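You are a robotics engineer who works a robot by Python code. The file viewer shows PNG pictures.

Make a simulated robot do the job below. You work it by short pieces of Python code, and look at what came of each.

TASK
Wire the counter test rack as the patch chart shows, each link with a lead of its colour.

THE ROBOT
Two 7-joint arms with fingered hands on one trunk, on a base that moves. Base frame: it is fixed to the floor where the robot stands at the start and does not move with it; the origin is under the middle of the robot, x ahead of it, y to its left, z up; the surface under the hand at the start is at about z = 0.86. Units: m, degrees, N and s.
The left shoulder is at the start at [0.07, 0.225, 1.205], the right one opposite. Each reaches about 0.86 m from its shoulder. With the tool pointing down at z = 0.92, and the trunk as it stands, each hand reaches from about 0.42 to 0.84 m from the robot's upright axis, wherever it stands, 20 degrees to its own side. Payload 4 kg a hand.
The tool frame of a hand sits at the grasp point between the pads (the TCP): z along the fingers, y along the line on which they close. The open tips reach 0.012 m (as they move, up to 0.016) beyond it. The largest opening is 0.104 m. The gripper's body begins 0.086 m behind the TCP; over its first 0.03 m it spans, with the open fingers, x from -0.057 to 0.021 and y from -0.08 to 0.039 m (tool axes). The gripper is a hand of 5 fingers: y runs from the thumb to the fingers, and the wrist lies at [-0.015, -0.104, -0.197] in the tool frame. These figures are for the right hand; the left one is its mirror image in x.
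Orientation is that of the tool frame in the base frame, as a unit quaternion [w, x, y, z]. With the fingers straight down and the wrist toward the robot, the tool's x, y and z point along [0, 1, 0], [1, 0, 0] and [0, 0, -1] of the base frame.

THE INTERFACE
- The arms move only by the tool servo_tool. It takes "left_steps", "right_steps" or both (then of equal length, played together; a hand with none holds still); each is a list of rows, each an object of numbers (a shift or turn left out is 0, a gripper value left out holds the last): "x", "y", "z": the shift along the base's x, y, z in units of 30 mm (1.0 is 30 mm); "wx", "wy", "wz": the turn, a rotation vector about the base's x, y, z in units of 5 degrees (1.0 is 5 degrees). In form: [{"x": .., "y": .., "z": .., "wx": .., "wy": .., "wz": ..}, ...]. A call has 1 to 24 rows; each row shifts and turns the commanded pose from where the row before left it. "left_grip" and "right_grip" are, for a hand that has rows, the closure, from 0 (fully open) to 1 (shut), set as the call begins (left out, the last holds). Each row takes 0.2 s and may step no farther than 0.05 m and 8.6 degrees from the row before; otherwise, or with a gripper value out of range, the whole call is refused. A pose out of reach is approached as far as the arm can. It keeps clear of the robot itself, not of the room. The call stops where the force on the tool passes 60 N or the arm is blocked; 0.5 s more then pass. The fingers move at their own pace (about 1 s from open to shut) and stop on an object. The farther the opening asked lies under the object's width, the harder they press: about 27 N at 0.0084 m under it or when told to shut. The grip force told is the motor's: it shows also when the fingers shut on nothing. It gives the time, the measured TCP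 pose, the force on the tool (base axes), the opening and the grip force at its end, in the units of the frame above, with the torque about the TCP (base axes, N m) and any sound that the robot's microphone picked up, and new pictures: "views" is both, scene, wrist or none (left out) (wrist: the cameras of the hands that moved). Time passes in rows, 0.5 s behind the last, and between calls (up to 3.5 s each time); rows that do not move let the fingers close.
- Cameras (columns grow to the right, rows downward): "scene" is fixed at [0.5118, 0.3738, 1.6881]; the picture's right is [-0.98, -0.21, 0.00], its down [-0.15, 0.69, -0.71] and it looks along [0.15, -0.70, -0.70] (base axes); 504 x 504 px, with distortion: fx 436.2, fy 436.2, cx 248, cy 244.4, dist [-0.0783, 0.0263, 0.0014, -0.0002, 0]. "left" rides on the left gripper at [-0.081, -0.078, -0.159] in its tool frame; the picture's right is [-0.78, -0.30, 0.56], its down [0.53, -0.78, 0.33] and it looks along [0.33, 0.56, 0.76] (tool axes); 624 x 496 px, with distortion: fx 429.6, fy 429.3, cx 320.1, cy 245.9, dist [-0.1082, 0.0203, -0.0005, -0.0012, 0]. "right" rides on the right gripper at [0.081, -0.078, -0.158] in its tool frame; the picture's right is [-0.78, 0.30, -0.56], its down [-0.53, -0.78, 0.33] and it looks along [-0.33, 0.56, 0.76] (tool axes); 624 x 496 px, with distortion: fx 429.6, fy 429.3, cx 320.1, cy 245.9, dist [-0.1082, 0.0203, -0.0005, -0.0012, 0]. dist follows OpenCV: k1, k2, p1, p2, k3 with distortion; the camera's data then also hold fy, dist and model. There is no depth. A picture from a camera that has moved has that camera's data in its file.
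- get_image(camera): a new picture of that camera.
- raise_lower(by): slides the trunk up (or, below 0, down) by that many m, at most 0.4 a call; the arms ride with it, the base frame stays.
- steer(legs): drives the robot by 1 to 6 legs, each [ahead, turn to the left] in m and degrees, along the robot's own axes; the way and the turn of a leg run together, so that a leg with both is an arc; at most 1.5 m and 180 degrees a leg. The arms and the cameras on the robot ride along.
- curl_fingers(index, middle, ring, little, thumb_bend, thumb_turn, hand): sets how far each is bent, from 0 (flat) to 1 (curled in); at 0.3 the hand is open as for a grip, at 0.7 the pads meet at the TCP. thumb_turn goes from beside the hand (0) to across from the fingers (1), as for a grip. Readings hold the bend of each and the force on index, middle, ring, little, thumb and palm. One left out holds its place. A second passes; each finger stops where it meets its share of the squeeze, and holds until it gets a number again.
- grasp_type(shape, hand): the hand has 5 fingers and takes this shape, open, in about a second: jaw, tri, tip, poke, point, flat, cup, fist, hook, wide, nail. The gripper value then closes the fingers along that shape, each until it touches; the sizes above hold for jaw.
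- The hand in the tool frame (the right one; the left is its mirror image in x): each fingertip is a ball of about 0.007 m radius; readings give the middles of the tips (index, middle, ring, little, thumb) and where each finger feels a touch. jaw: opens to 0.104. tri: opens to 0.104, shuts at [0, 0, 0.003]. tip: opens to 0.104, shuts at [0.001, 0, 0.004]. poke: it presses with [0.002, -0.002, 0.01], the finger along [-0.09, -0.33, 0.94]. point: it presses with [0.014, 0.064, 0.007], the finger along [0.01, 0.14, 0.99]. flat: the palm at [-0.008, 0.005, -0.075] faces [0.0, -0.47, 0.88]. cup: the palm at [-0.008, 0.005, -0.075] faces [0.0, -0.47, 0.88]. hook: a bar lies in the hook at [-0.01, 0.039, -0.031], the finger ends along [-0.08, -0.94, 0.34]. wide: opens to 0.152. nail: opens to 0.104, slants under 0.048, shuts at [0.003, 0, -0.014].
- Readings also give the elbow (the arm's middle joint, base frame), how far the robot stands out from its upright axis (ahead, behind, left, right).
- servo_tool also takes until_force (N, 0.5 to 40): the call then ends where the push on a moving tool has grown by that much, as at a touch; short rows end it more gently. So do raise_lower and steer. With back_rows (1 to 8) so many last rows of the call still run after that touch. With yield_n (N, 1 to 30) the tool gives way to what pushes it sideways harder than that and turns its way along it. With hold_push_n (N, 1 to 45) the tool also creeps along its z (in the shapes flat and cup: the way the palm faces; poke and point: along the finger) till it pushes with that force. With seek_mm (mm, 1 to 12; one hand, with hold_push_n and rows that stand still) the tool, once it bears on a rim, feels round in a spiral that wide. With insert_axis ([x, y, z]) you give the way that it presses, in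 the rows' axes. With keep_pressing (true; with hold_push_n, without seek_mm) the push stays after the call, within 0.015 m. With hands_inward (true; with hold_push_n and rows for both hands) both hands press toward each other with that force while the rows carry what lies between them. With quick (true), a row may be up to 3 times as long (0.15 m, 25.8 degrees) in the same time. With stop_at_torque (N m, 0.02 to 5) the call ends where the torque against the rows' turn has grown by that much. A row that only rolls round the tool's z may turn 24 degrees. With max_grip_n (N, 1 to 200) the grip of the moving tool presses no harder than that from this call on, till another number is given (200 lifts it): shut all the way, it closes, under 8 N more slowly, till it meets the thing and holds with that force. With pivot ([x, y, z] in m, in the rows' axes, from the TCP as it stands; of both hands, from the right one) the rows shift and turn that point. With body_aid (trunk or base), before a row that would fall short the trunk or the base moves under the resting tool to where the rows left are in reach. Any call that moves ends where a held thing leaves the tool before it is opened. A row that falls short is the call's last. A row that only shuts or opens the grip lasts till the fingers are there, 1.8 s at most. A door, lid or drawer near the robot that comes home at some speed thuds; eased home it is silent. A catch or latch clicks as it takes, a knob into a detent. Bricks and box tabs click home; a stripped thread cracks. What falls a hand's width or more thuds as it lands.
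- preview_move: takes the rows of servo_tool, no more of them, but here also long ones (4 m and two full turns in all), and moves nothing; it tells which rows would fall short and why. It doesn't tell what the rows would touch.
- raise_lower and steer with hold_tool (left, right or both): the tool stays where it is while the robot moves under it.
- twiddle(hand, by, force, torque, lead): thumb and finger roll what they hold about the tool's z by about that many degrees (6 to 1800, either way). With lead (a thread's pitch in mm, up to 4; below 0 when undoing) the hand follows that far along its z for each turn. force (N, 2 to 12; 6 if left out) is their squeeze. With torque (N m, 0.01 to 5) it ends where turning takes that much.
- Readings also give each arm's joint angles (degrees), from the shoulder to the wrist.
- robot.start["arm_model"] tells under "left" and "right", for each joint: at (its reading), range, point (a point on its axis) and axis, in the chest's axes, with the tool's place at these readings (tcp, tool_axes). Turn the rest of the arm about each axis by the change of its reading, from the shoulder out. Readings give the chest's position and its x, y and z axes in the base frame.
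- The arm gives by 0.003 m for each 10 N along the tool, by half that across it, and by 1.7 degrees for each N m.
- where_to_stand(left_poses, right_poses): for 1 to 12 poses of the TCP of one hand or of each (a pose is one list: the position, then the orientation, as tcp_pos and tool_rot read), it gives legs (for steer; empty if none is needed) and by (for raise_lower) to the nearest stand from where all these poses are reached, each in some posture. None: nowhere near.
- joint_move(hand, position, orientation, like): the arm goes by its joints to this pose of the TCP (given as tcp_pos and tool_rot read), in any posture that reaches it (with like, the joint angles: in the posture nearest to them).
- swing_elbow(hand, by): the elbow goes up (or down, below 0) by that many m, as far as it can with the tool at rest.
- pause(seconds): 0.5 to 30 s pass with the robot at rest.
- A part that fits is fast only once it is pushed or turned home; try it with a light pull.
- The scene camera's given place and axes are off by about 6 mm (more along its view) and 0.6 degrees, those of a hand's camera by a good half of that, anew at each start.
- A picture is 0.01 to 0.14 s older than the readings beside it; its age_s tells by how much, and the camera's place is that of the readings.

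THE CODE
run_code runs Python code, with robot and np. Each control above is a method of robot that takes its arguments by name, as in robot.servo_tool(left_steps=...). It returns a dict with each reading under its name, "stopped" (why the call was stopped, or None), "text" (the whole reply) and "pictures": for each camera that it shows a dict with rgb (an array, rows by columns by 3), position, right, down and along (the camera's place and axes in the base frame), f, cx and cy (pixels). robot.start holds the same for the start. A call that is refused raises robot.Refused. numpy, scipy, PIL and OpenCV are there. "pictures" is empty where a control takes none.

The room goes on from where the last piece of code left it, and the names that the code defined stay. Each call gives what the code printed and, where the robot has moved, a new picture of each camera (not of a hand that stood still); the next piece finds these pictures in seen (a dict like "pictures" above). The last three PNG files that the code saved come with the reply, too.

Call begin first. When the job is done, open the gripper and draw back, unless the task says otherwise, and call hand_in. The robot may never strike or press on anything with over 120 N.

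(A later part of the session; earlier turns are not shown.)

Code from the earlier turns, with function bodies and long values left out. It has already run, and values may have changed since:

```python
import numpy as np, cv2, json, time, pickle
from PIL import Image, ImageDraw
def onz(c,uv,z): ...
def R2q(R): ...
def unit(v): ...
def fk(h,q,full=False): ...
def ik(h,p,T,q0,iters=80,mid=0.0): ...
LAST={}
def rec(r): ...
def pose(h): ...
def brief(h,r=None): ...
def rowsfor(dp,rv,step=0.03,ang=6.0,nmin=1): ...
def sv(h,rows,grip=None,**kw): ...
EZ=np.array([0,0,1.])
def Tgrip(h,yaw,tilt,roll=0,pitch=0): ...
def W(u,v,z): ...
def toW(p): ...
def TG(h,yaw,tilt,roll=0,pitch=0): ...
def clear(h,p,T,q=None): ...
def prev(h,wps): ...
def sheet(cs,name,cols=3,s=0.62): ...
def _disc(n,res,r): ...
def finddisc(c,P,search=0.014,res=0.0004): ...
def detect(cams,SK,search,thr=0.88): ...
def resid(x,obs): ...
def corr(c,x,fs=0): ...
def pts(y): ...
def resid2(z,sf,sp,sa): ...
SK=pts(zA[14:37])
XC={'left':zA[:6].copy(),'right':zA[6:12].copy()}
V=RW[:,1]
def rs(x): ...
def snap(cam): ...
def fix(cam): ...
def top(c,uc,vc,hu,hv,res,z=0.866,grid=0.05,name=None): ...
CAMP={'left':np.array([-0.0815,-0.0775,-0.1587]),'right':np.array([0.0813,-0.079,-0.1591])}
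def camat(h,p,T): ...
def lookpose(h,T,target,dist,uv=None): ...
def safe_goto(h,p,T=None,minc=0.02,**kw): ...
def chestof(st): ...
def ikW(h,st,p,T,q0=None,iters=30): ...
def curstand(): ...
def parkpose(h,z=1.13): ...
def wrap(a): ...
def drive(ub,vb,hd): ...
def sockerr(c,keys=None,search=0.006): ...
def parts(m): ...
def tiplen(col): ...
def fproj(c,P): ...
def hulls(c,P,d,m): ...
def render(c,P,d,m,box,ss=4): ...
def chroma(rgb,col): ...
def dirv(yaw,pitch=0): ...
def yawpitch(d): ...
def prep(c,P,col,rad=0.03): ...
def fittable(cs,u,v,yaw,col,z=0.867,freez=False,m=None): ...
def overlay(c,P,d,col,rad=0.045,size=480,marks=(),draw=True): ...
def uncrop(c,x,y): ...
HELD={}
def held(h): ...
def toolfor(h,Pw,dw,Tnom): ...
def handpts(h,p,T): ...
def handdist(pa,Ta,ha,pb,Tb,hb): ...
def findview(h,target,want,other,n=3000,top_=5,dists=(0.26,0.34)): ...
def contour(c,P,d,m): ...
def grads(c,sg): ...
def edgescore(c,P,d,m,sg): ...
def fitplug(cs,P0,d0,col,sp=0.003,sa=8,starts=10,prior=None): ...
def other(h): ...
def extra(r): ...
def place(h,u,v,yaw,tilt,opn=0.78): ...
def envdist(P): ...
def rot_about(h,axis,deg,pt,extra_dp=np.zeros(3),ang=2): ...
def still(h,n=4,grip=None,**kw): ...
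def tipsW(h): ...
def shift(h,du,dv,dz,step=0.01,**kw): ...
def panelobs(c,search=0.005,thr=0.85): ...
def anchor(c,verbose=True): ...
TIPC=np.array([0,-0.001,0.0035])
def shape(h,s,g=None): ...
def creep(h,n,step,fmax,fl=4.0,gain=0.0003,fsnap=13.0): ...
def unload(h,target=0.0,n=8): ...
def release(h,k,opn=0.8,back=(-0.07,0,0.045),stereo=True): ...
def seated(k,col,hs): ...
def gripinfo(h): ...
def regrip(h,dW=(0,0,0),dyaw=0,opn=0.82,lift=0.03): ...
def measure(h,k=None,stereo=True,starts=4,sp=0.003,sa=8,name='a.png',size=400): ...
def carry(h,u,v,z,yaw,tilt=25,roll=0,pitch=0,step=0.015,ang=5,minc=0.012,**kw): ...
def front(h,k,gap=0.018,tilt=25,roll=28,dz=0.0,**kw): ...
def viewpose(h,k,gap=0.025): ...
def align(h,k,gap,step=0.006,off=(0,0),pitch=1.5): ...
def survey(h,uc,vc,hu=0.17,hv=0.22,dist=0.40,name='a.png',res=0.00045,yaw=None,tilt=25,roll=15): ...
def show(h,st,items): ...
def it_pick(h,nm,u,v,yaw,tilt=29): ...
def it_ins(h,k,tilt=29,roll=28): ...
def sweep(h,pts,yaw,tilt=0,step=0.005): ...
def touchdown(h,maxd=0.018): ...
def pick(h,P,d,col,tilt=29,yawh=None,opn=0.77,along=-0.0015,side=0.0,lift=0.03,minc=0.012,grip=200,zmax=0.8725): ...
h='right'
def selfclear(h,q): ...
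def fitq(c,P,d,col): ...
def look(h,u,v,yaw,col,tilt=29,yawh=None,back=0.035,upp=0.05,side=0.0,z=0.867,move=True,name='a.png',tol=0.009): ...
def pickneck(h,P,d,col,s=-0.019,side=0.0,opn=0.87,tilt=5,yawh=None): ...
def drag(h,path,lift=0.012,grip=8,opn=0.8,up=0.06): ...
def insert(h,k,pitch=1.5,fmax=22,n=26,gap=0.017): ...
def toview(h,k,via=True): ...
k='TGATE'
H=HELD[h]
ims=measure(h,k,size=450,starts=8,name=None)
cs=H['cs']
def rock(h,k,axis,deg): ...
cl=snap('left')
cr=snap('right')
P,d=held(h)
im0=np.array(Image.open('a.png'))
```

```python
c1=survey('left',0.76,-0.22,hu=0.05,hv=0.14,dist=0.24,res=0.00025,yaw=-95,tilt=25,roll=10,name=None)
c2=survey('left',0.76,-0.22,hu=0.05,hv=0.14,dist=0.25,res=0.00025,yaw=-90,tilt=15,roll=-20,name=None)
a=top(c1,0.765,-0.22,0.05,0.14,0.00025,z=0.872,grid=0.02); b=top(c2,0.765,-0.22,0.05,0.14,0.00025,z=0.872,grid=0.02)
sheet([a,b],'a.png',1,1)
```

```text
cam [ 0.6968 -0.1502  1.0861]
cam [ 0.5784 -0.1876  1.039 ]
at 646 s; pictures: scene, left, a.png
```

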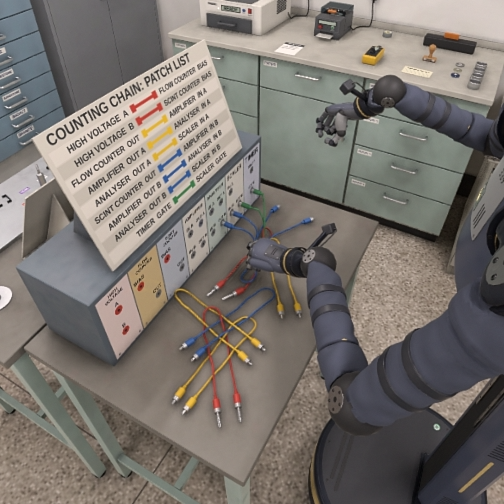

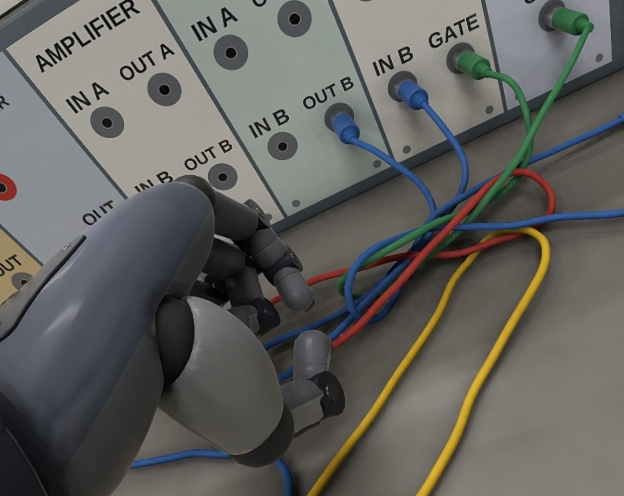

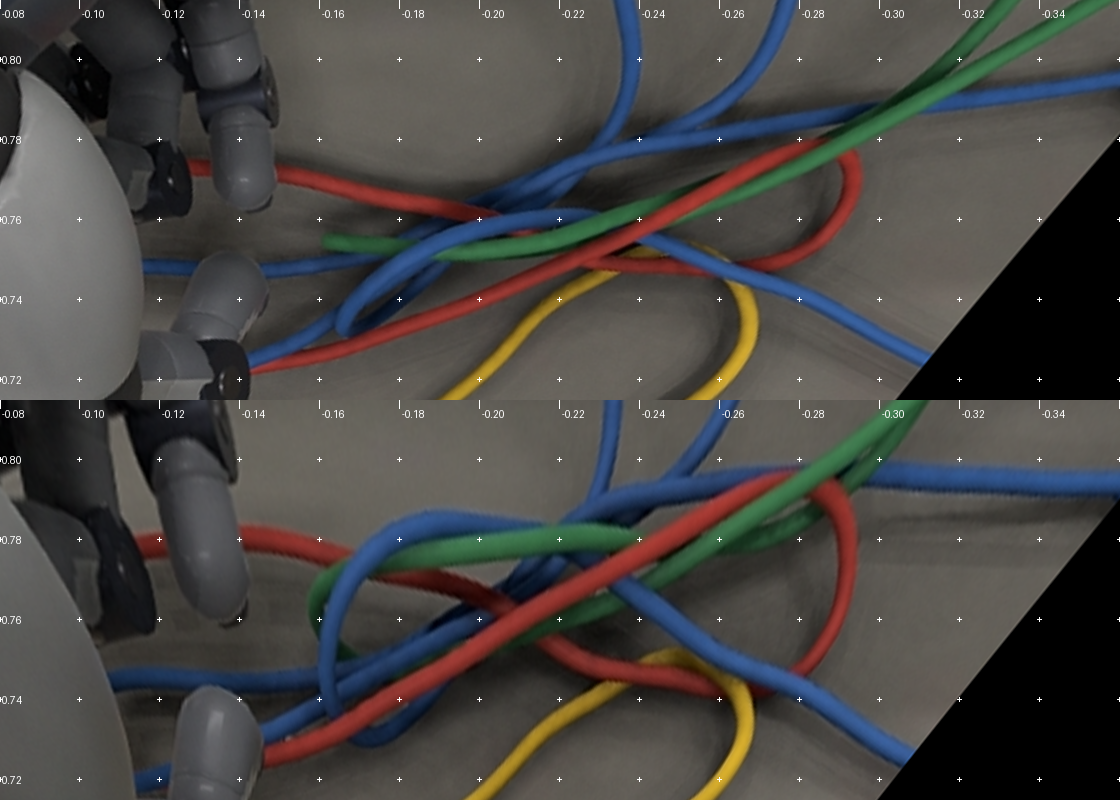

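```python
safe_goto('left',*parkpose('left',1.15))
safe_goto('left',W(0.58,0.35,1.15),TG('left',-20,35,10)); sv('left',[{}]); c=snap('left'); brief('left')
L0=corr(dict(robot.start['pictures']['left']),XC['left'])
for uv in [(244,440),(244,495),(160,408),(200,130),(0,250)]: print(uv,[np.round(toW(onz(L0,uv,z)),2) for z in (0,0.4,0.8)])
top(c,0.5,0.75,0.7,0.6,0.002,z=0.0,grid=0.2,name='a.png');
```

```text
left t 652.9 p [0.6577, 0.1603, 1.1514] F [0.8, 0.1, -0.3] gap 0.0107 gf 0.1 ff [0.1, 0.0, 0.1, 0.0, 0.0, 0.0] q [23.3, 114.4, -46.3, 136.9, 41.2, -44.8, 145.2]  
(244, 440) [array([0.45, 1.36, 0.  ]), array([0.44, 0.99, 0.4 ]), array([0.43, 0.62, 0.8 ])]
(244, 495) [array([0.24, 1.36, 0.  ]), array([0.29, 0.99, 0.4 ]), array([0.34, 0.62, 0.8 ])]
(160, 408) [array([0.62, 1.93, 0.  ]), array([0.56, 1.4 , 0.4 ]), array([0.5 , 0.87, 0.8 ])]
(200, 130) [array([2.31, 1.81, 0.  ]), array([1.77, 1.31, 0.4 ]), array([1.23, 0.81, 0.8 ])]
(0, 250) [array([2.38, 4.91, 0.  ]), array([1.82, 3.53, 0.4 ]), array([1.27, 2.16, 0.8 ])]
at 653 s; pictures: scene, left, a.png
```

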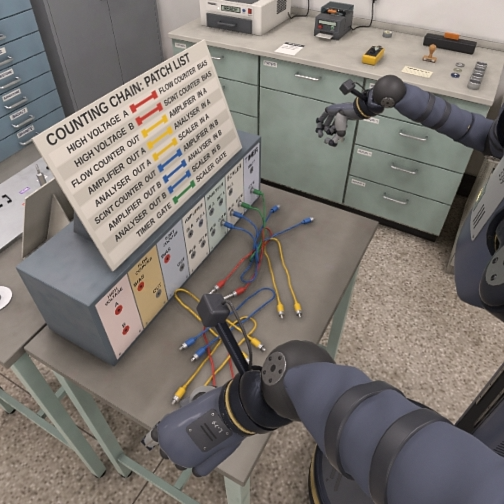

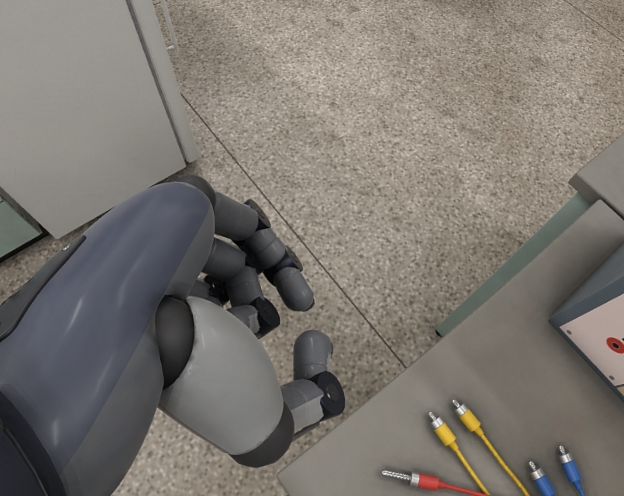

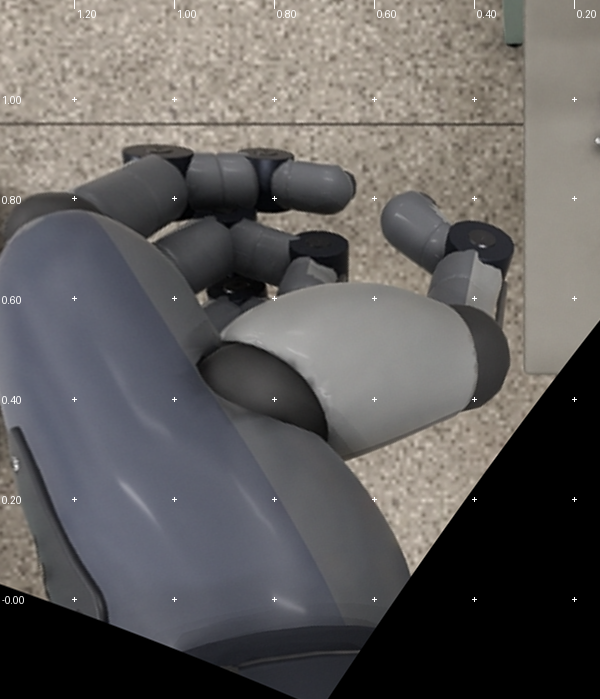

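```python
for uv in [(195,163),(52,238)]: print(toW(onz(c,uv,0)))
lib24=r'''
def parkpose(h,z=1.09):
    o,C=chestof(curstand()); s=1 if h=='left' else -1
    p=o+C@np.array([0.47,s*0.2,0]); p[2]=z
    return p,C@Tgrip(h,-s*75,20)
def park(h,z=1.09):
    safe_goto(h,*parkpose(h,z)); normal(h)
def normal(h):
    q=LAST[h+'_joint angles']
    if q[1]>72 or q[0]<-15:
        p,T=pose(h);o,C=chestof(curstand());qq,e,m=ik(h,C.T@(p-o),C.T@T,np.array([30,45,-35,120,35,-85,70.]),iters=40)
        print('posture',q,'->',np.round(qq))
        if e<2e-3 and p[2]>1.04: r=rec(robot.joint_move(hand=h,position=p.tolist(),orientation=R2q(T),like=qq.tolist())); extra(r)
        print(LAST[h+'_joint angles'])
'''
open('lib24.py','w').write(lib24); exec(lib24)
park('left'); brief('left'); park('right'); brief('right')
```

```text
[0.8195 1.3623 0.    ]
[0.243  1.3831 0.    ]
left t 655.5 p [0.6556, -0.0691, 1.089] F [0.8, -0.1, -0.6] gap 0.0107 gf 0.0 ff [0.0, 0.1, 0.0, 0.1, 0.0, 0.0] q [29.2, 58.5, -39.6, 133.1, 34.8, -76.0, 80.1]  
right t 657.5 p [0.5581, -0.4581, 1.0894] F [0.2, 0.4, -0.2] gap 0.0205 gf 0.0 ff [0.0, 0.1, 0.1, 0.1, 0.1, 0.0] q [15.1, 42.9, -19.7, 133.0, 30.3, -86.1, 63.8]
at 658 s; pictures: scene, right, left
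```

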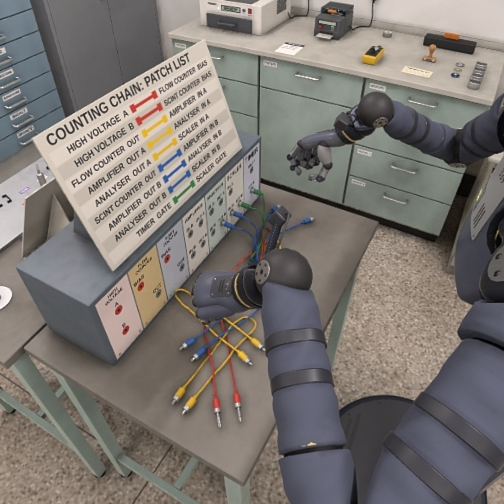

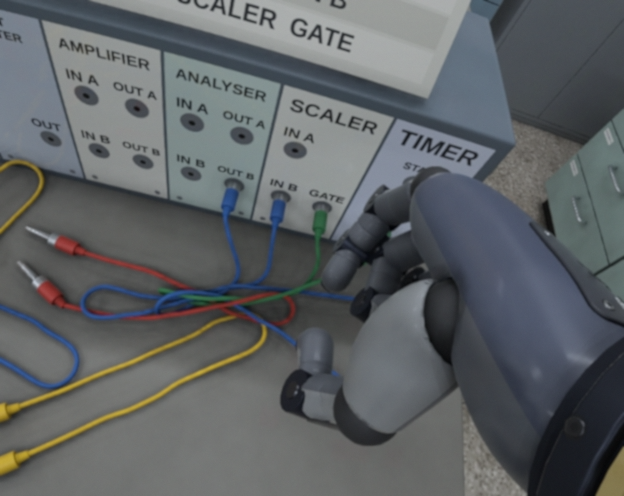

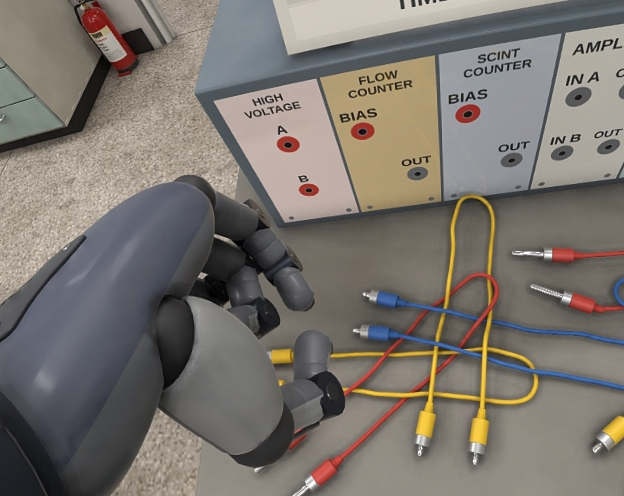

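```python
drive(0.2,0.18,10)
h='right'
show(h,curstand(),[it_pick(h,'R2a',0.783,-0.06,88),('pull',W(0.72,0.32,1.08),TG(h,80,29)),it_ins(h,'HVB')]); show('left',curstand(),[('view',*viewpose('left','HVB'))])
P,d,c,im=look(h,0.783,-0.06,88,'red',tilt=30,name=None,upp=0.055,back=0.03,side=0.015); brief(h)
sheet([im,top(c,0.76,-0.05,0.08,0.08,0.0004,z=0.867,grid=0.02)],'a.png',2,1)
```

```text
drive [[0.0, 84.265], [0.28, 0.0], [0.0, -77.839]] None [0.203 0.182 9.591 1.357]
right (np.float64(0.20266523942288114), np.float64(0.1816753443086493), np.float64(9.591289504569001), np.float64(1.3571))  R2a:63 pull:28 HVB:23
left (np.float64(0.20266523942288114), np.float64(0.1816753443086493), np.float64(9.591289504569001), np.float64(1.3571))  view:38
plug [ 0.7824 -0.0583  0.867 ] 80.5 cover 0.93 selfclear 0.106
right t 669.1 p [0.7069, -0.3108, 0.9087] F [0.5, -1.1, 0.7] gap 0.0205 gf 0.1 ff [0.0, 0.0, 0.0, 0.0, 0.0, 0.1] q [-0.3, 51.4, -14.9, 90.3, 66.3, -33.6, 21.9]
at 669 s; pictures: scene, right, left, a.png
```

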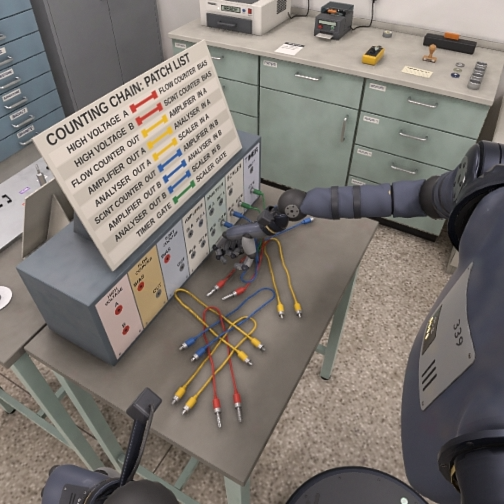

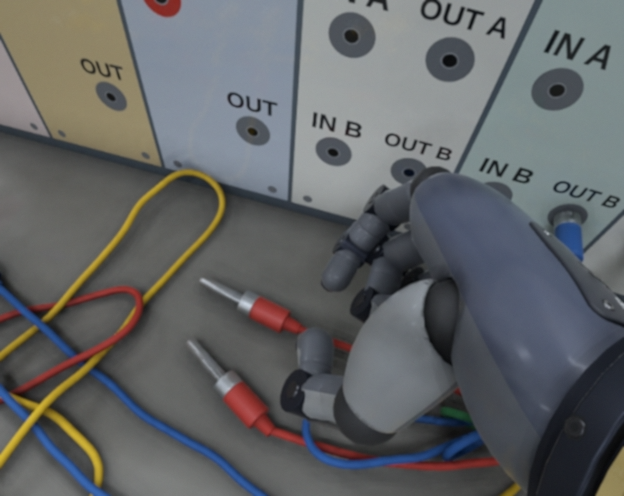

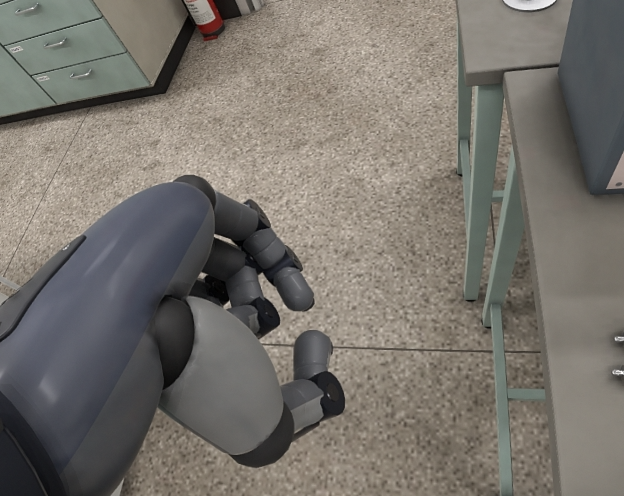

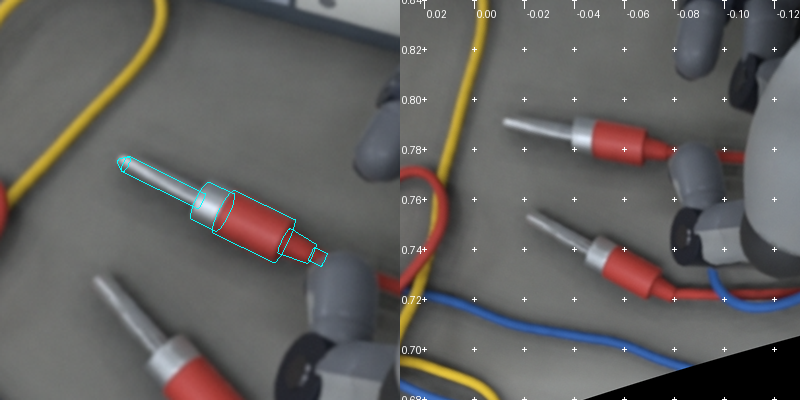

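```python
ok=pick(h,P,d,'red',tilt=30,yawh=95,opn=0.8,along=-0.002,side=-0.001)
```

```text
touch True tips z [0.8673 0.8695] ff [2.3, 0.0, 0.0, 0.1, 0.0, 0.0] Fz 2.19
right t 678.8 p [0.7322, -0.2866, 0.8831] F [0.1, -0.2, -0.3] gap 0.008 gf 12.1 ff [11.1, 0.0, 0.1, 0.0, 11.0, 0.0] q [9.0, 46.2, -20.9, 80.7, 73.8, -37.1, 7.5]  
contacts below tip centres mm [-0.4  2. ] gap 0.008 N 11.1
fit [269, 265] moved [ 1.5 -1.3 -0.3] yaw/pitch [96.9  8.2] loc [  2.9   0.4 -12.9]
at 679 s; pictures: scene, right, a.png
```

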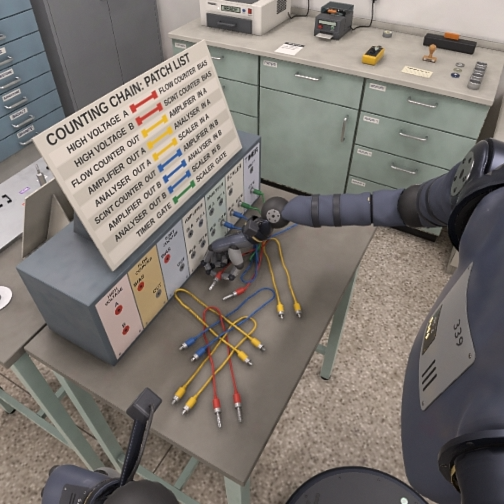

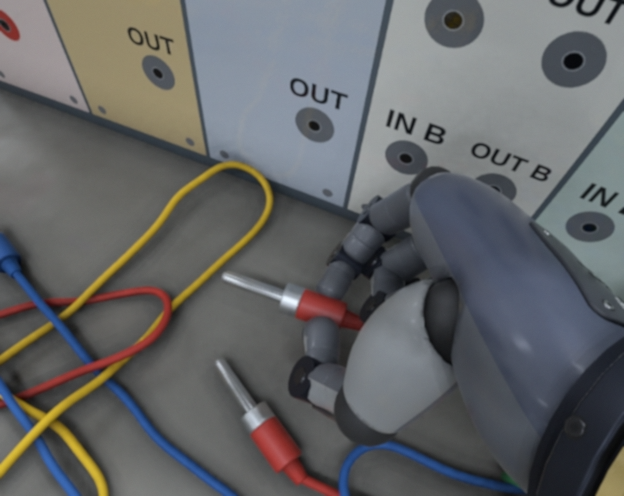

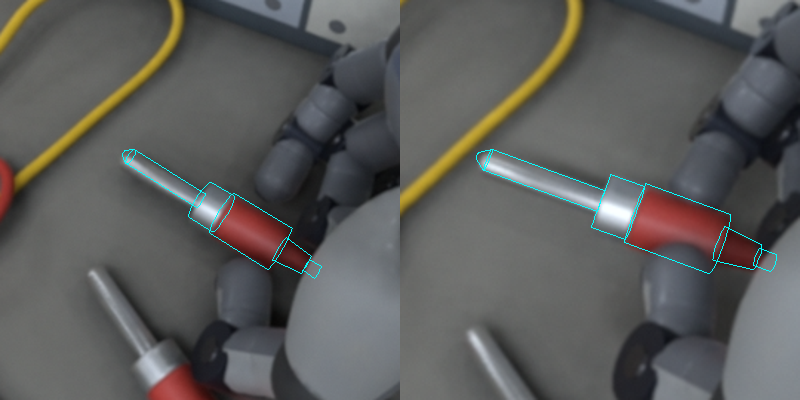

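```python
def pull(h,dW,n,fmax=3.0,box=(185,195,335,325),every=1):
    ims=[]
    for i in range(n):
        r=sv(h,rowsfor(W(*dW),np.zeros(3),0.005),until_force=fmax); st_=r['stopped']; F=still(h,4)
        print(np.round(toW(held(h)[0]),3),np.round(F,1),LAST[h+'_finger forces'][0],LAST[h+'_finger_gap'],(st_ or '')[:70]); extra(r)
        stop=np.linalg.norm(F)>fmax*0.7 or (st_ and 'left the tool' in st_)
        if i%every==every-1 or stop or i==n-1:
            s_=snap('scene')['rgb']; ims.append(np.array(Image.fromarray(s_).crop(box).resize((450,390),Image.LANCZOS)))
        if stop: break
    sheet(ims,'a.png',min(3,len(ims)),0.9)
pull(h,(-0.003,0.04,0.012),6,every=2)
```

```text
[ 0.783 -0.02   0.909] [-0.1 -0.1 -0.1] 11.0 0.008 
[0.781 0.019 0.921] [-0.3 -0.7 -0.2] 10.6 0.008 
[0.777 0.058 0.932] [ 0.2 -1.3 -0.5] 10.7 0.0081 
[0.774 0.098 0.943] [-0.  -2.5 -0.6] 23.4 0.0072
at 692 s; pictures: scene, right, a.png
```

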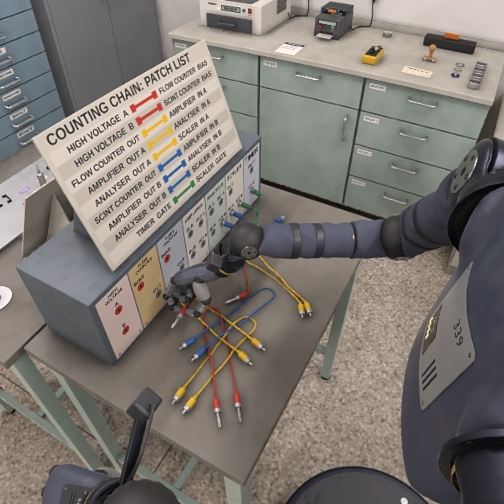

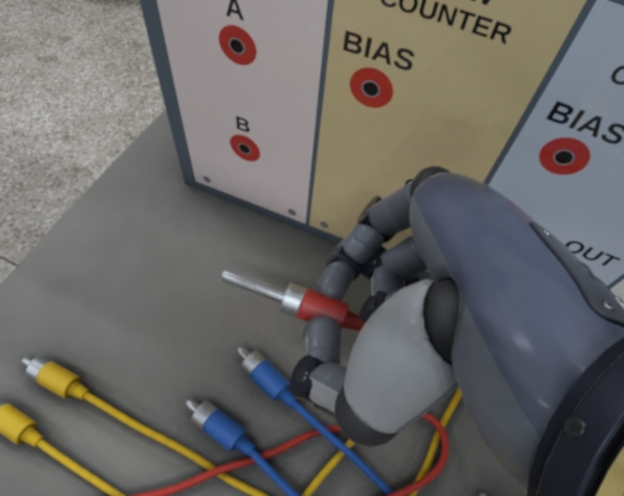

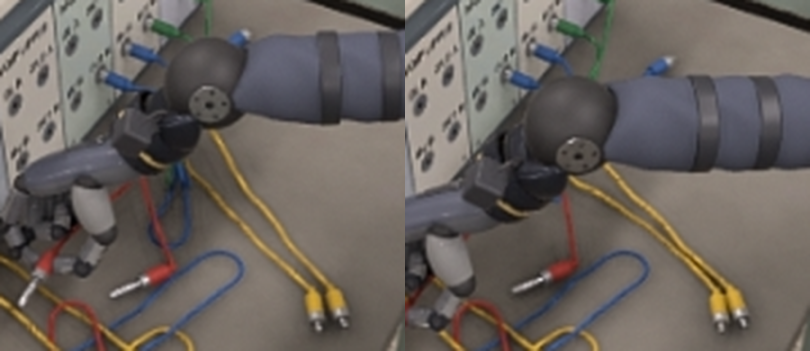

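```python
shift(h,0,-0.012,0,0.005); print(still(h)); print(toW(LAST['right_elbow']))
def armpts(h):
    _,_,pts_,_=fk(h,LAST[h+'_joint angles'],True); C=np.array(LAST['chest axes']).T; pts_=pts_@C.T+np.array(LAST['chest position'])
    A,r=handpts(h,*pose(h))
    fa=np.array([pts_[3]*(1-s)+pts_[5]*s for s in np.linspace(0,1,7)]+[pts_[1]*(1-s)+pts_[3]*s for s in np.linspace(0,1,6)])
    return np.vstack([A,fa]),np.r_[r,[0.05]*7,[0.06]*6]
def findview2(h,target,n=6000,dists=(0.3,0.5),top_=4):
    rg=np.random.default_rng(2);s=1 if h=='right' else -1;c=[];B,rb=armpts(other(h))
    for i in range(n):
        a=(s*rg.uniform(30,170),rg.uniform(0,80),rg.uniform(-70,40));T=TG(h,*a);ds=rg.uniform(*dists)
        uv=(rg.uniform(110,240),rg.uniform(110,380))
        if h=='left': uv=(630-uv[0],uv[1])
        p=lookpose(h,T,target,ds,uv);cp=p+T@CAMP[h]
        t=np.clip((B-cp)@(target-cp)/ds**2,0,1);los=((np.linalg.norm(B-cp-t[:,None]*(target-cp),axis=1)-rb)/np.maximum(t,0.2)).min()
        if los<0.04: continue
        cl=clear(h,p,T)
        if cl[0]<0.05 or cl[1:].min()<0.04 or envdist(p)[0].min()<0.06: continue
        A,ra=handpts(h,p,T);dd=(np.linalg.norm(A[:,None]-B[None],axis=2)-ra[:,None]-rb[None]).min()
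        if dd<0.05: continue
        c.append((min(los,0.08)*3-ds-unit(target-cp)[2]*0.3,a,ds,uv,p,T,los))
    c.sort(key=lambda a:-a[0]);out=[];print(len(c))
    for e in c[:60]:
        m,q=ikW(h,curstand(),e[4],e[5])
        if m>10 and clear(h,e[4],e[5],q).min()>0.03:
            _,_,pp_,_=fk(h,q,True);C=np.array(LAST['chest axes']).T;pp_=pp_@C.T+np.array(LAST['chest position']);fa=np.array([pp_[3]*(1-s)+pp_[5]*s for s in np.linspace(0,1,6)])
            if (np.linalg.norm(fa[:,None]-B[None],axis=2)-0.06-rb[None]).min()<0.04: continue
            out.append((e[4],e[5]));print(round(e[0],3),np.round(e[1]),round(e[2],3),np.round(e[3]),toW(e[4]),toW(e[4]+e[5]@CAMP[h]),int(m),round(e[6],3))
            if len(out)>=top_: break
    return out
vs2=findview2('left',W(0.76,-0.17,0.885))
```

```text
[ 0.1412 -0.5845 -0.18  ]
[ 0.419  -0.1919  1.0924]
274
at 695 s; pictures: scene, right
```

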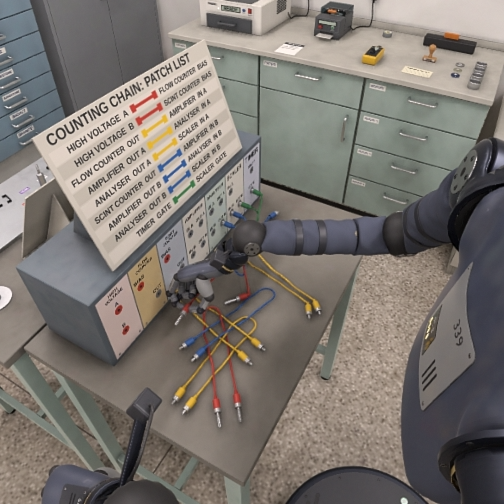

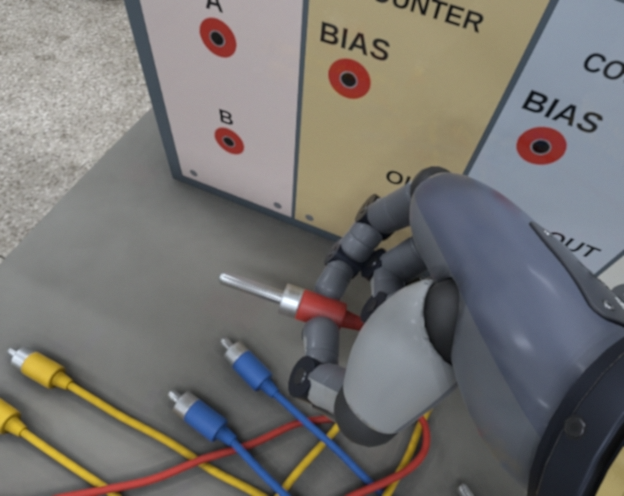

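```python
lib25=r'''
def setdown(h,u,v,yaw,tilt=29,opn=0.8,up=0.06):
    carry(h,u,v,0.882,yaw,tilt,step=0.008,ang=4)
    r=sv(h,rowsfor(-EZ*0.024,np.zeros(3),0.002),until_force=2.0); print('down at',toW(held(h)[0]),np.round(toW(r[h+'_force']),1))
    sv(h,[{}],opn); HELD.pop(h); shift(h,0,0,up); sv(h,[{}])
def pull(h,dW,n,fmax=3.0,box=(185,195,335,325),every=1):
    ims=[]
    for i in range(n):
        r=sv(h,rowsfor(W(*dW),np.zeros(3),0.005),until_force=fmax); st_=r['stopped']; F=still(h,4)
        print(np.round(toW(held(h)[0]),3),np.round(F,1),LAST[h+'_finger forces'][0],LAST[h+'_finger_gap'],(st_ or '')[:70]); extra(r)
        stop=np.linalg.norm(F)>fmax*0.7 or (st_ and 'left the tool' in st_)
        if i%every==every-1 or stop or i==n-1:
            s_=snap('scene')['rgb']; ims.append(np.array(Image.fromarray(s_).crop(box).resize((450,390),Image.LANCZOS)))
        if stop: break
    sheet(ims,'a.png',min(3,len(ims)),0.9)
'''
open('lib25.py','w').write(lib25); exec(lib25)
carry(h,0.795,0.075,0.92,90,30)
setdown(h,0.797,0.078,90,30)
c1=survey(h,0.76,-0.17,dist=0.25,yaw=90,tilt=25,roll=10,name=None)
c2=survey(h,0.76,-0.17,dist=0.25,yaw=90,tilt=15,roll=-20,name=None)
a=top(c1,0.765,-0.18,0.06,0.14,0.00025,z=0.88,grid=0.02); b=top(c2,0.765,-0.18,0.06,0.14,0.00025,z=0.88,grid=0.02)
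sheet([a,b],'a.png',1,1)
```

```text
down at [0.7989 0.077  0.8671] [-0.5 -1.4  0.4]
cam [ 0.6858 -0.2498  1.0993]
cam [ 0.5753 -0.2114  1.0412]
at 709 s; pictures: scene, right, a.png
```

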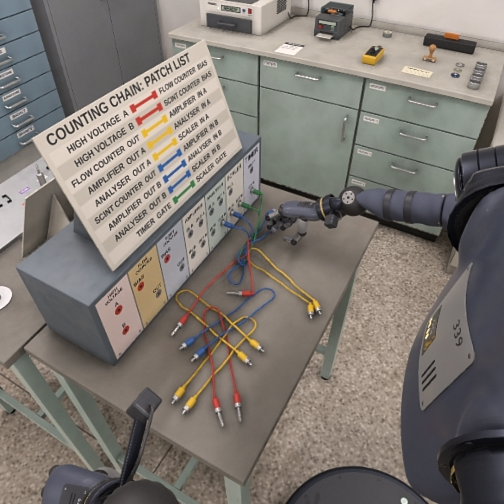

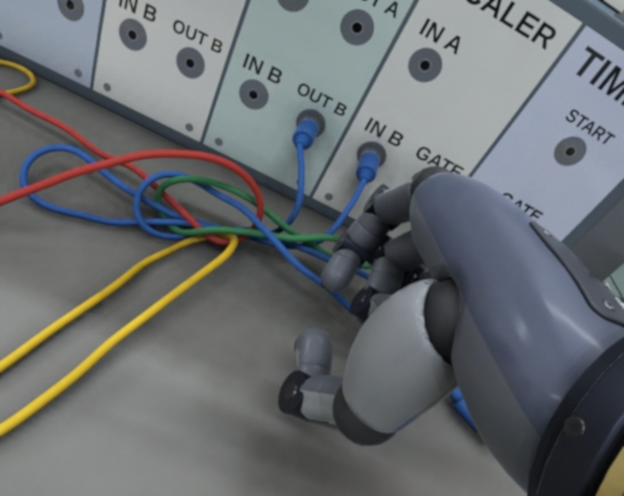

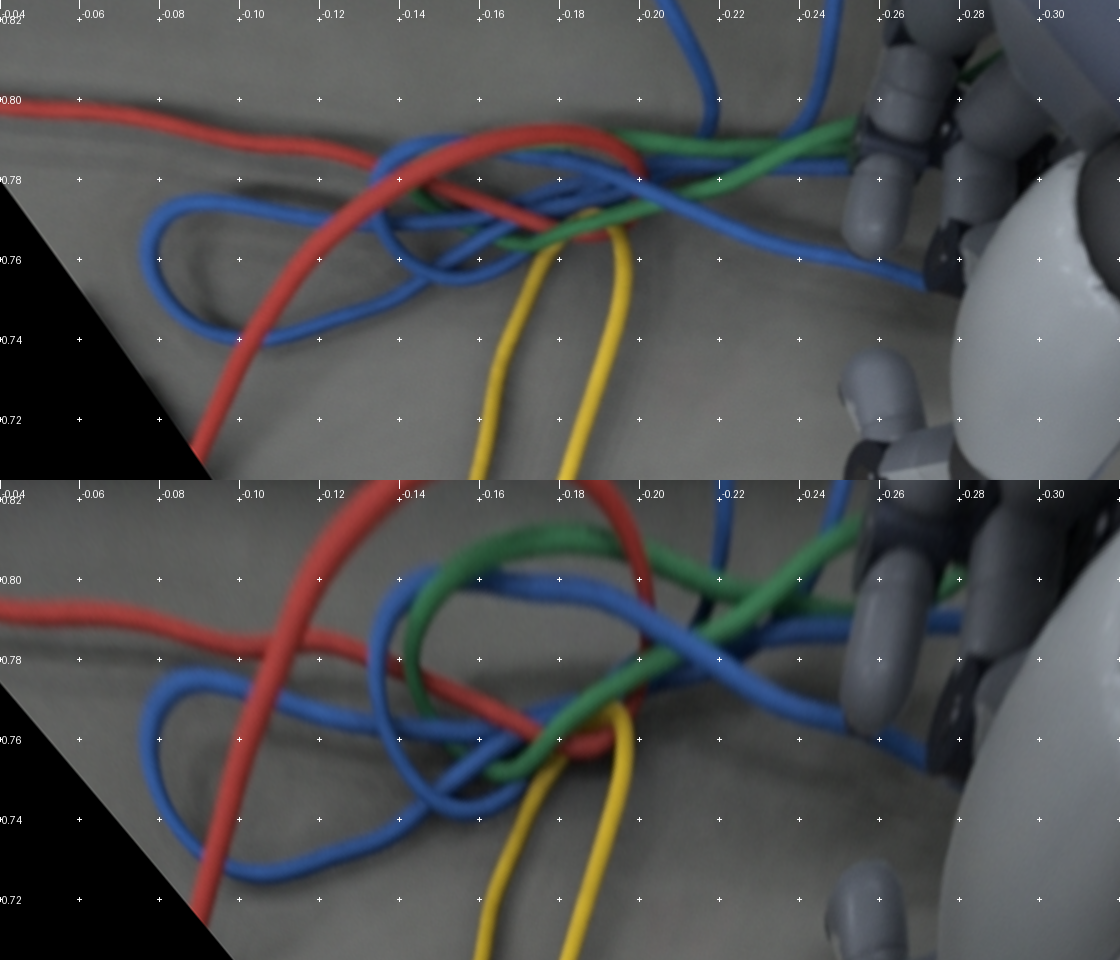

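```python
c=survey(h,0.72,-0.08,hu=0.1,hv=0.14,dist=0.30,yaw=80,tilt=25,roll=10,res=0.0004)
```

```text
cam [ 0.6154 -0.1596  1.1443]
at 711 s; pictures: scene, right, a.png
```

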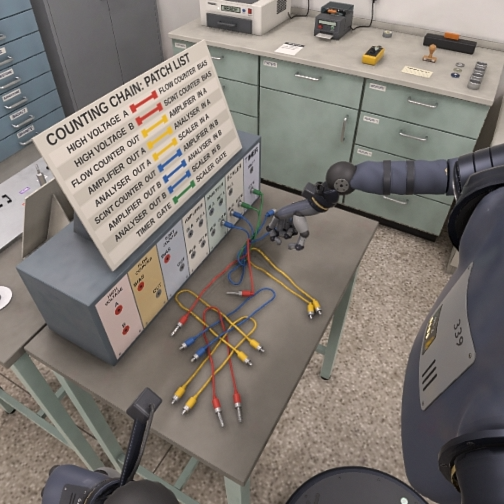

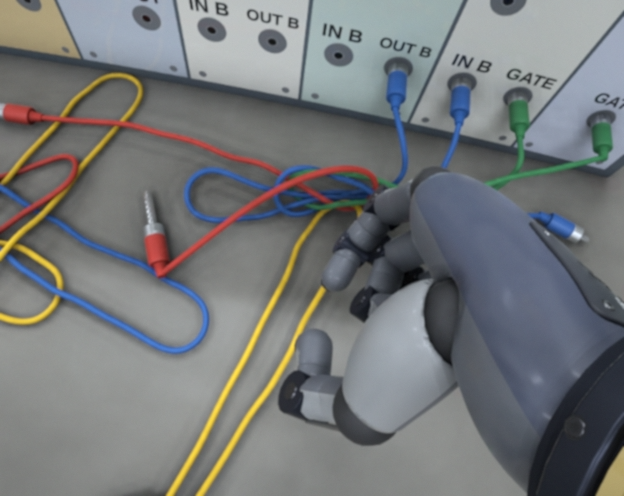

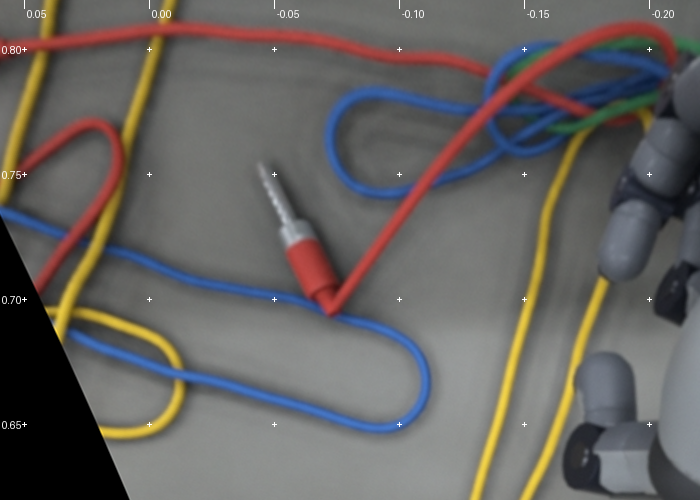

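```python
shape(h,'tip',0.82)
P,d,c,im=look(h,0.713,-0.064,27,'red',tilt=10,yawh=40,back=0.04,upp=0.06,side=-0.01,name=None); brief(h)
ok,im2=pickneck(h,P,d,'red',s=0.0135,side=0.0,opn=0.82,tilt=5)
if ok:
    r=sv(h,[{}]*5,1.0,max_grip_n=10); r=shift(h,0,0,0.03,0.004); brief(h)
    T=pose(h)[1]; HELD[h]=dict(P=TIPC-(T.T@d)*0.0135,d=T.T@d,col='red'); gripinfo(h)
sheet([im,im2],'a.png',2,1)
```

```text
plug [ 0.7114 -0.063   0.867 ] 29.4 cover 0.90 selfclear 0.106
right t 717.0 p [0.6309, -0.2988, 0.9295] F [0.8, -0.3, 0.5] gap 0.0168 gf 0.0 ff [0.0, 0.0, 0.0, 0.1, 0.0, 0.1] q [-8.2, 31.3, -8.3, 118.0, -4.6, -85.9, 81.8]  
gap 0.0168
True tips z [0.8681 0.8703] [2.1, 0.0, 0.1, 0.1, 0.0, 0.0] [[0.0032, 0.0185, 0.0129], None, None, None, None]
right t 727.8 p [0.6733, -0.2715, 0.9022] F [-0.2, 0.9, 0.2] gap 0.0067 gf 9.4 ff [9.7, 0.0, 0.0, 0.1, 9.9, 0.1] q [5.4, 20.9, -15.9, 103.9, -13.9, -96.2, 86.2]  
contacts below tip centres mm [1.4 0.6] gap 0.0067 N 9.7
at 728 s; pictures: scene, right, a.png
```

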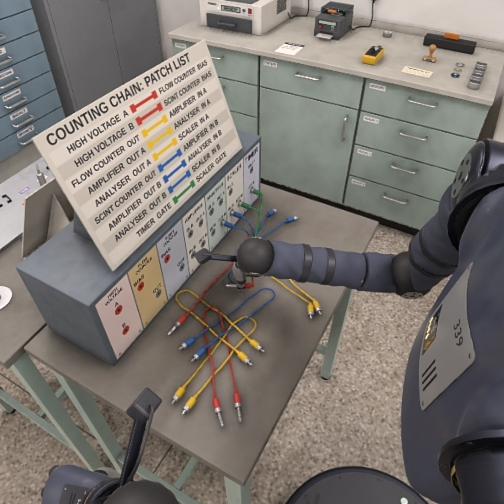

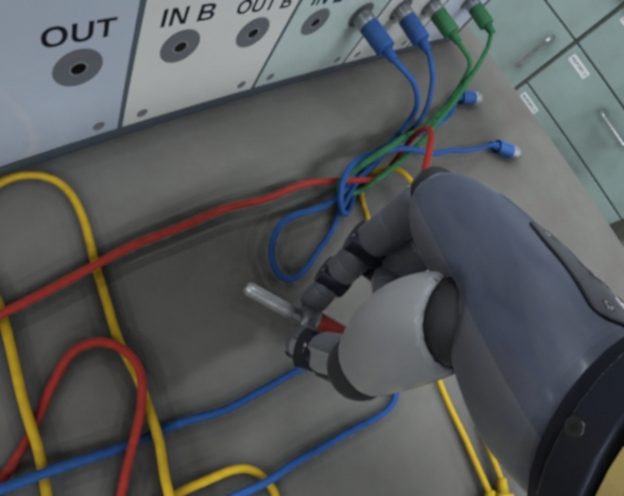

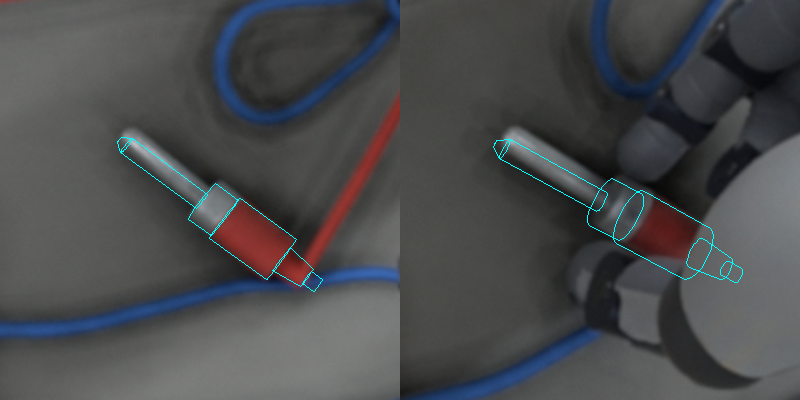

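```python
carry(h,0.72,-0.11,0.97,50,5,0,20,step=0.012)
carry(h,0.73,-0.22,1.00,70,5,10,40,step=0.012); print(still(h)); brief(h)
def pull2(h,dW,n,fmax=3.0,every=2,box=(165,190,345,340)):
    ims=[]
    for i in range(n):
        r=sv(h,rowsfor(W(*dW),np.zeros(3),0.005),until_force=fmax); st_=r['stopped']; F=still(h,4)
        print(np.round(toW(held(h)[0]),3),np.round(F,1),LAST[h+'_finger forces'][0],LAST[h+'_finger_gap'],(st_ or '')[:70]); extra(r)
        stop=np.linalg.norm(F)>fmax*0.7 or (st_ and 'left the tool' in st_)
        if i%every==every-1 or stop or i==n-1:
            s_=snap('scene')['rgb']; ims.append(np.array(Image.fromarray(s_).crop(box).resize((450,375),Image.LANCZOS)))
        if stop: break
    sheet(ims,'a.png',min(3,len(ims)),0.9)
pull2(h,(-0.003,-0.025,0.03),5)
```

```text
[0.1228 0.1432 0.09  ]
right t 737.0 p [0.6367, -0.4219, 1.0095] F [0.7, 0.3, 0.4] gap 0.0072 gf 10.4 ff [9.8, 0.1, 0.0, 0.0, 10.0, 0.0] q [-23.7, 58.6, 19.4, 89.9, 99.5, -45.0, 13.5]  
[ 0.728 -0.244  1.03 ] [-0.1  0.  -0. ] 9.9 0.0071 
[ 0.725 -0.269  1.06 ] [-0.1  0.1 -0. ] 9.9 0.0071 
[ 0.722 -0.295  1.091] [-0.   0.2 -0.8] 9.5 0.0072 
[ 0.718 -0.32   1.12 ] [-0.1  0.6 -0.7] 8.9 0.0075 
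[ 0.716 -0.346  1.151] [ 0.1  0.2 -0.6] 9.6 0.0082
at 752 s; pictures: scene, right, a.png
```

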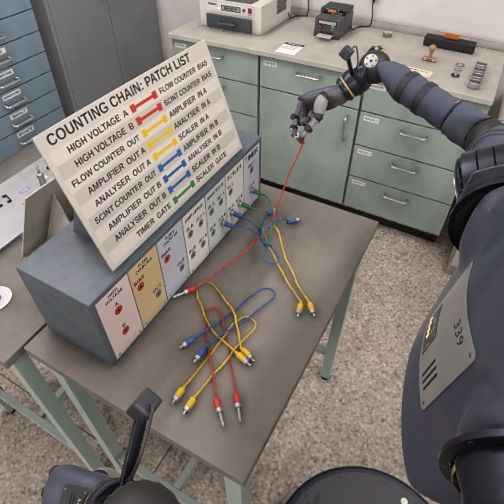

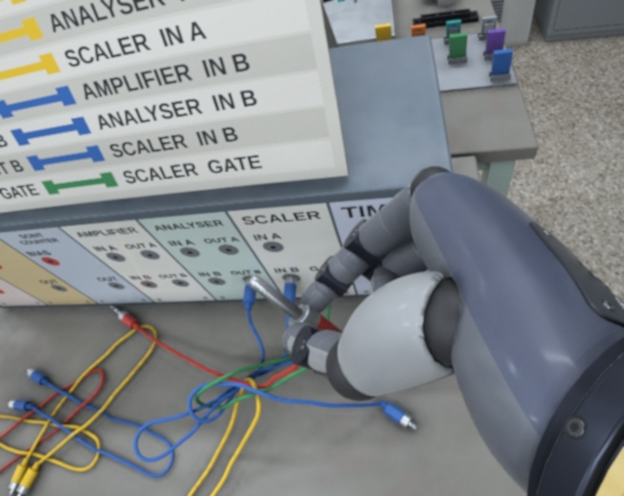

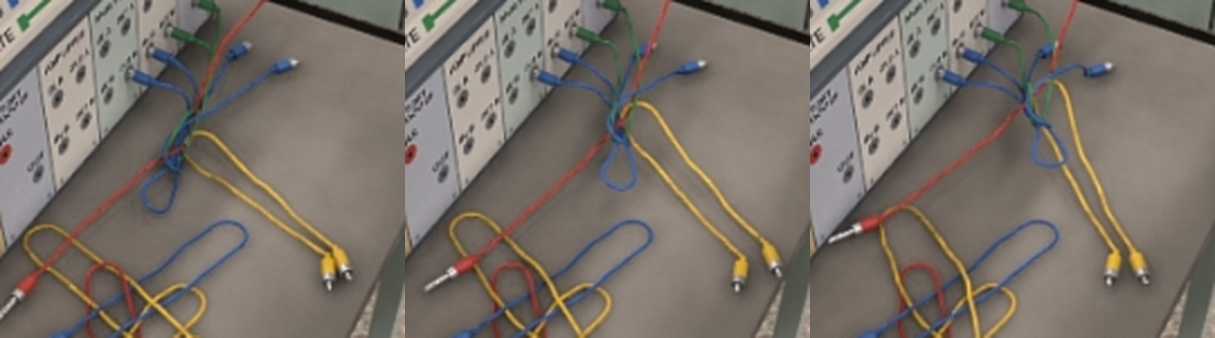

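```python
brief(h)
pull2(h,(-0.004,-0.008,0.035),6); brief(h)
```

```text
right t 752.1 p [0.5855, -0.5389, 1.1624] F [1.1, 0.0, -0.2] gap 0.0082 gf 9.5 ff [9.6, 0.1, 0.0, 0.1, 8.9, 0.1] q [-29.0, 67.5, 47.4, 76.6, 108.3, -70.9, 8.7]  
[ 0.712 -0.353  1.185] [ 0.4  0.1 -0.4] 9.3 0.0069 
[ 0.707 -0.361  1.222] [ 0.2  0.2 -0.4] 4.4 0.0064 
[ 0.703 -0.37   1.256] [ 0.  -0.1 -0.2] 4.5 0.006 
[ 0.7   -0.377  1.292] [ 0.5  0.2 -0.8] 4.9 0.0077 
[ 0.695 -0.384  1.326] [ 0.2 -0.1 -0.4] 7.6 0.0069 
[ 0.69  -0.393  1.362] [ 0.1  0.4 -0.8] 7.4 0.0052 
right t 774.4 p [0.5476, -0.5755, 1.3732] F [0.6, 1.5, -0.3] gap 0.0052 gf 10.1 ff [7.4, 0.1, 0.0, 0.0, 7.6, 0.1] q [-23.4, 85.3, 68.2, 60.0, 105.6, -97.1, 16.3]
at 775 s; pictures: scene, right, a.png
```

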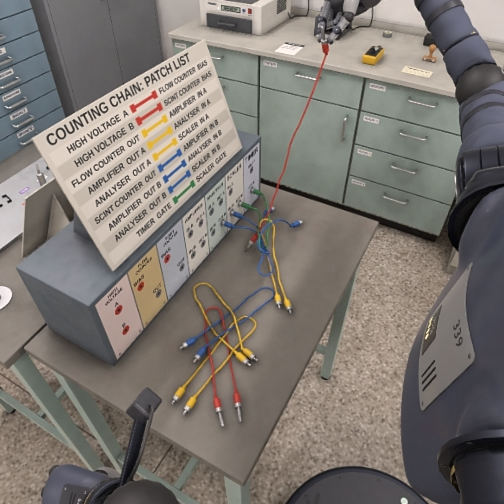

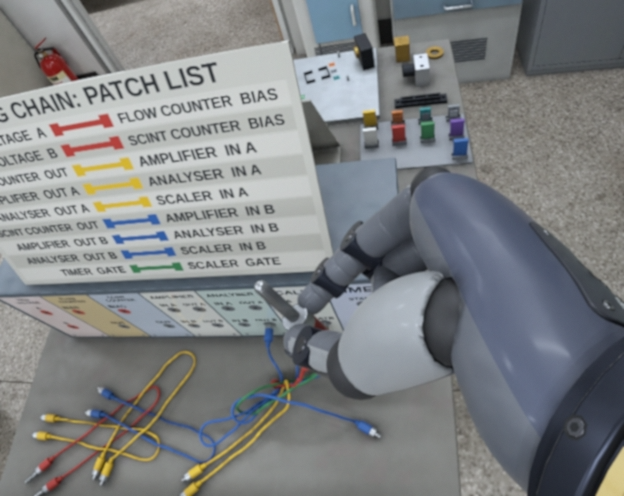

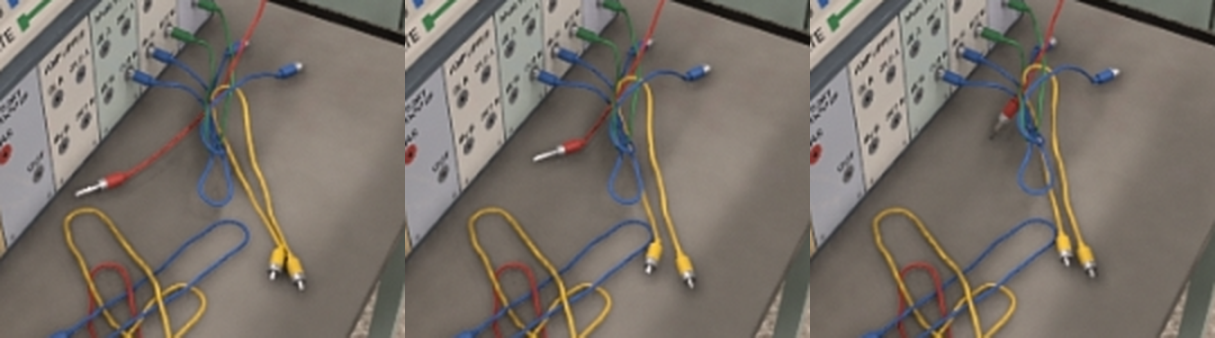

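```python
gripinfo(h)
print(prev(h,[(pose(h)[0]+W(0,0.06,0.13),pose(h)[1])])[:200])
pull2(h,(0.0,0.01,0.02),6,box=(215,170,315,290),every=2); brief(h)
```

```text
contacts below tip centres mm [2.2 1.8] gap 0.0052 N 7.4
every row is in reach
right fingertips at the last pose, as now bent (base frame): [[0.575, -0.521, 1.5], [0.543, -0.561, 1.538], [0.532, -0.574, 1.531], [0.524, -0.583, 1.527], [0.557, -0.511, 1.504]
[ 0.691 -0.385  1.383] [ 0.2  0.2 -0.8] 7.7 0.0076 
[ 0.69  -0.374  1.403] [ 0.   0.1 -1. ] 7.7 0.0076 
[ 0.691 -0.364  1.422] [-0.2  0.1 -0.6] 7.6 0.0076 
[ 0.691 -0.354  1.442] [ 0.1  0.5 -0.3] 0.0 0.0001 
[ 0.691 -0.344  1.463] [ 0.1 -0.1  0.1] 0.0 0.0001 
[ 0.69  -0.334  1.482] [0.2 0.2 0.1] 0.0 0.0001 
right t 790.6 p [0.5649, -0.5194, 1.4929] F [0.1, 0.2, -0.4] gap 0.0001 gf 10.2 ff [0.0, 0.0, 0.0, 0.0, 0.0, 0.1] q [-17.7, 97.1, 69.6, 60.8, 108.1, -101.7, 30.1]
at 791 s; pictures: scene, right, a.png
```

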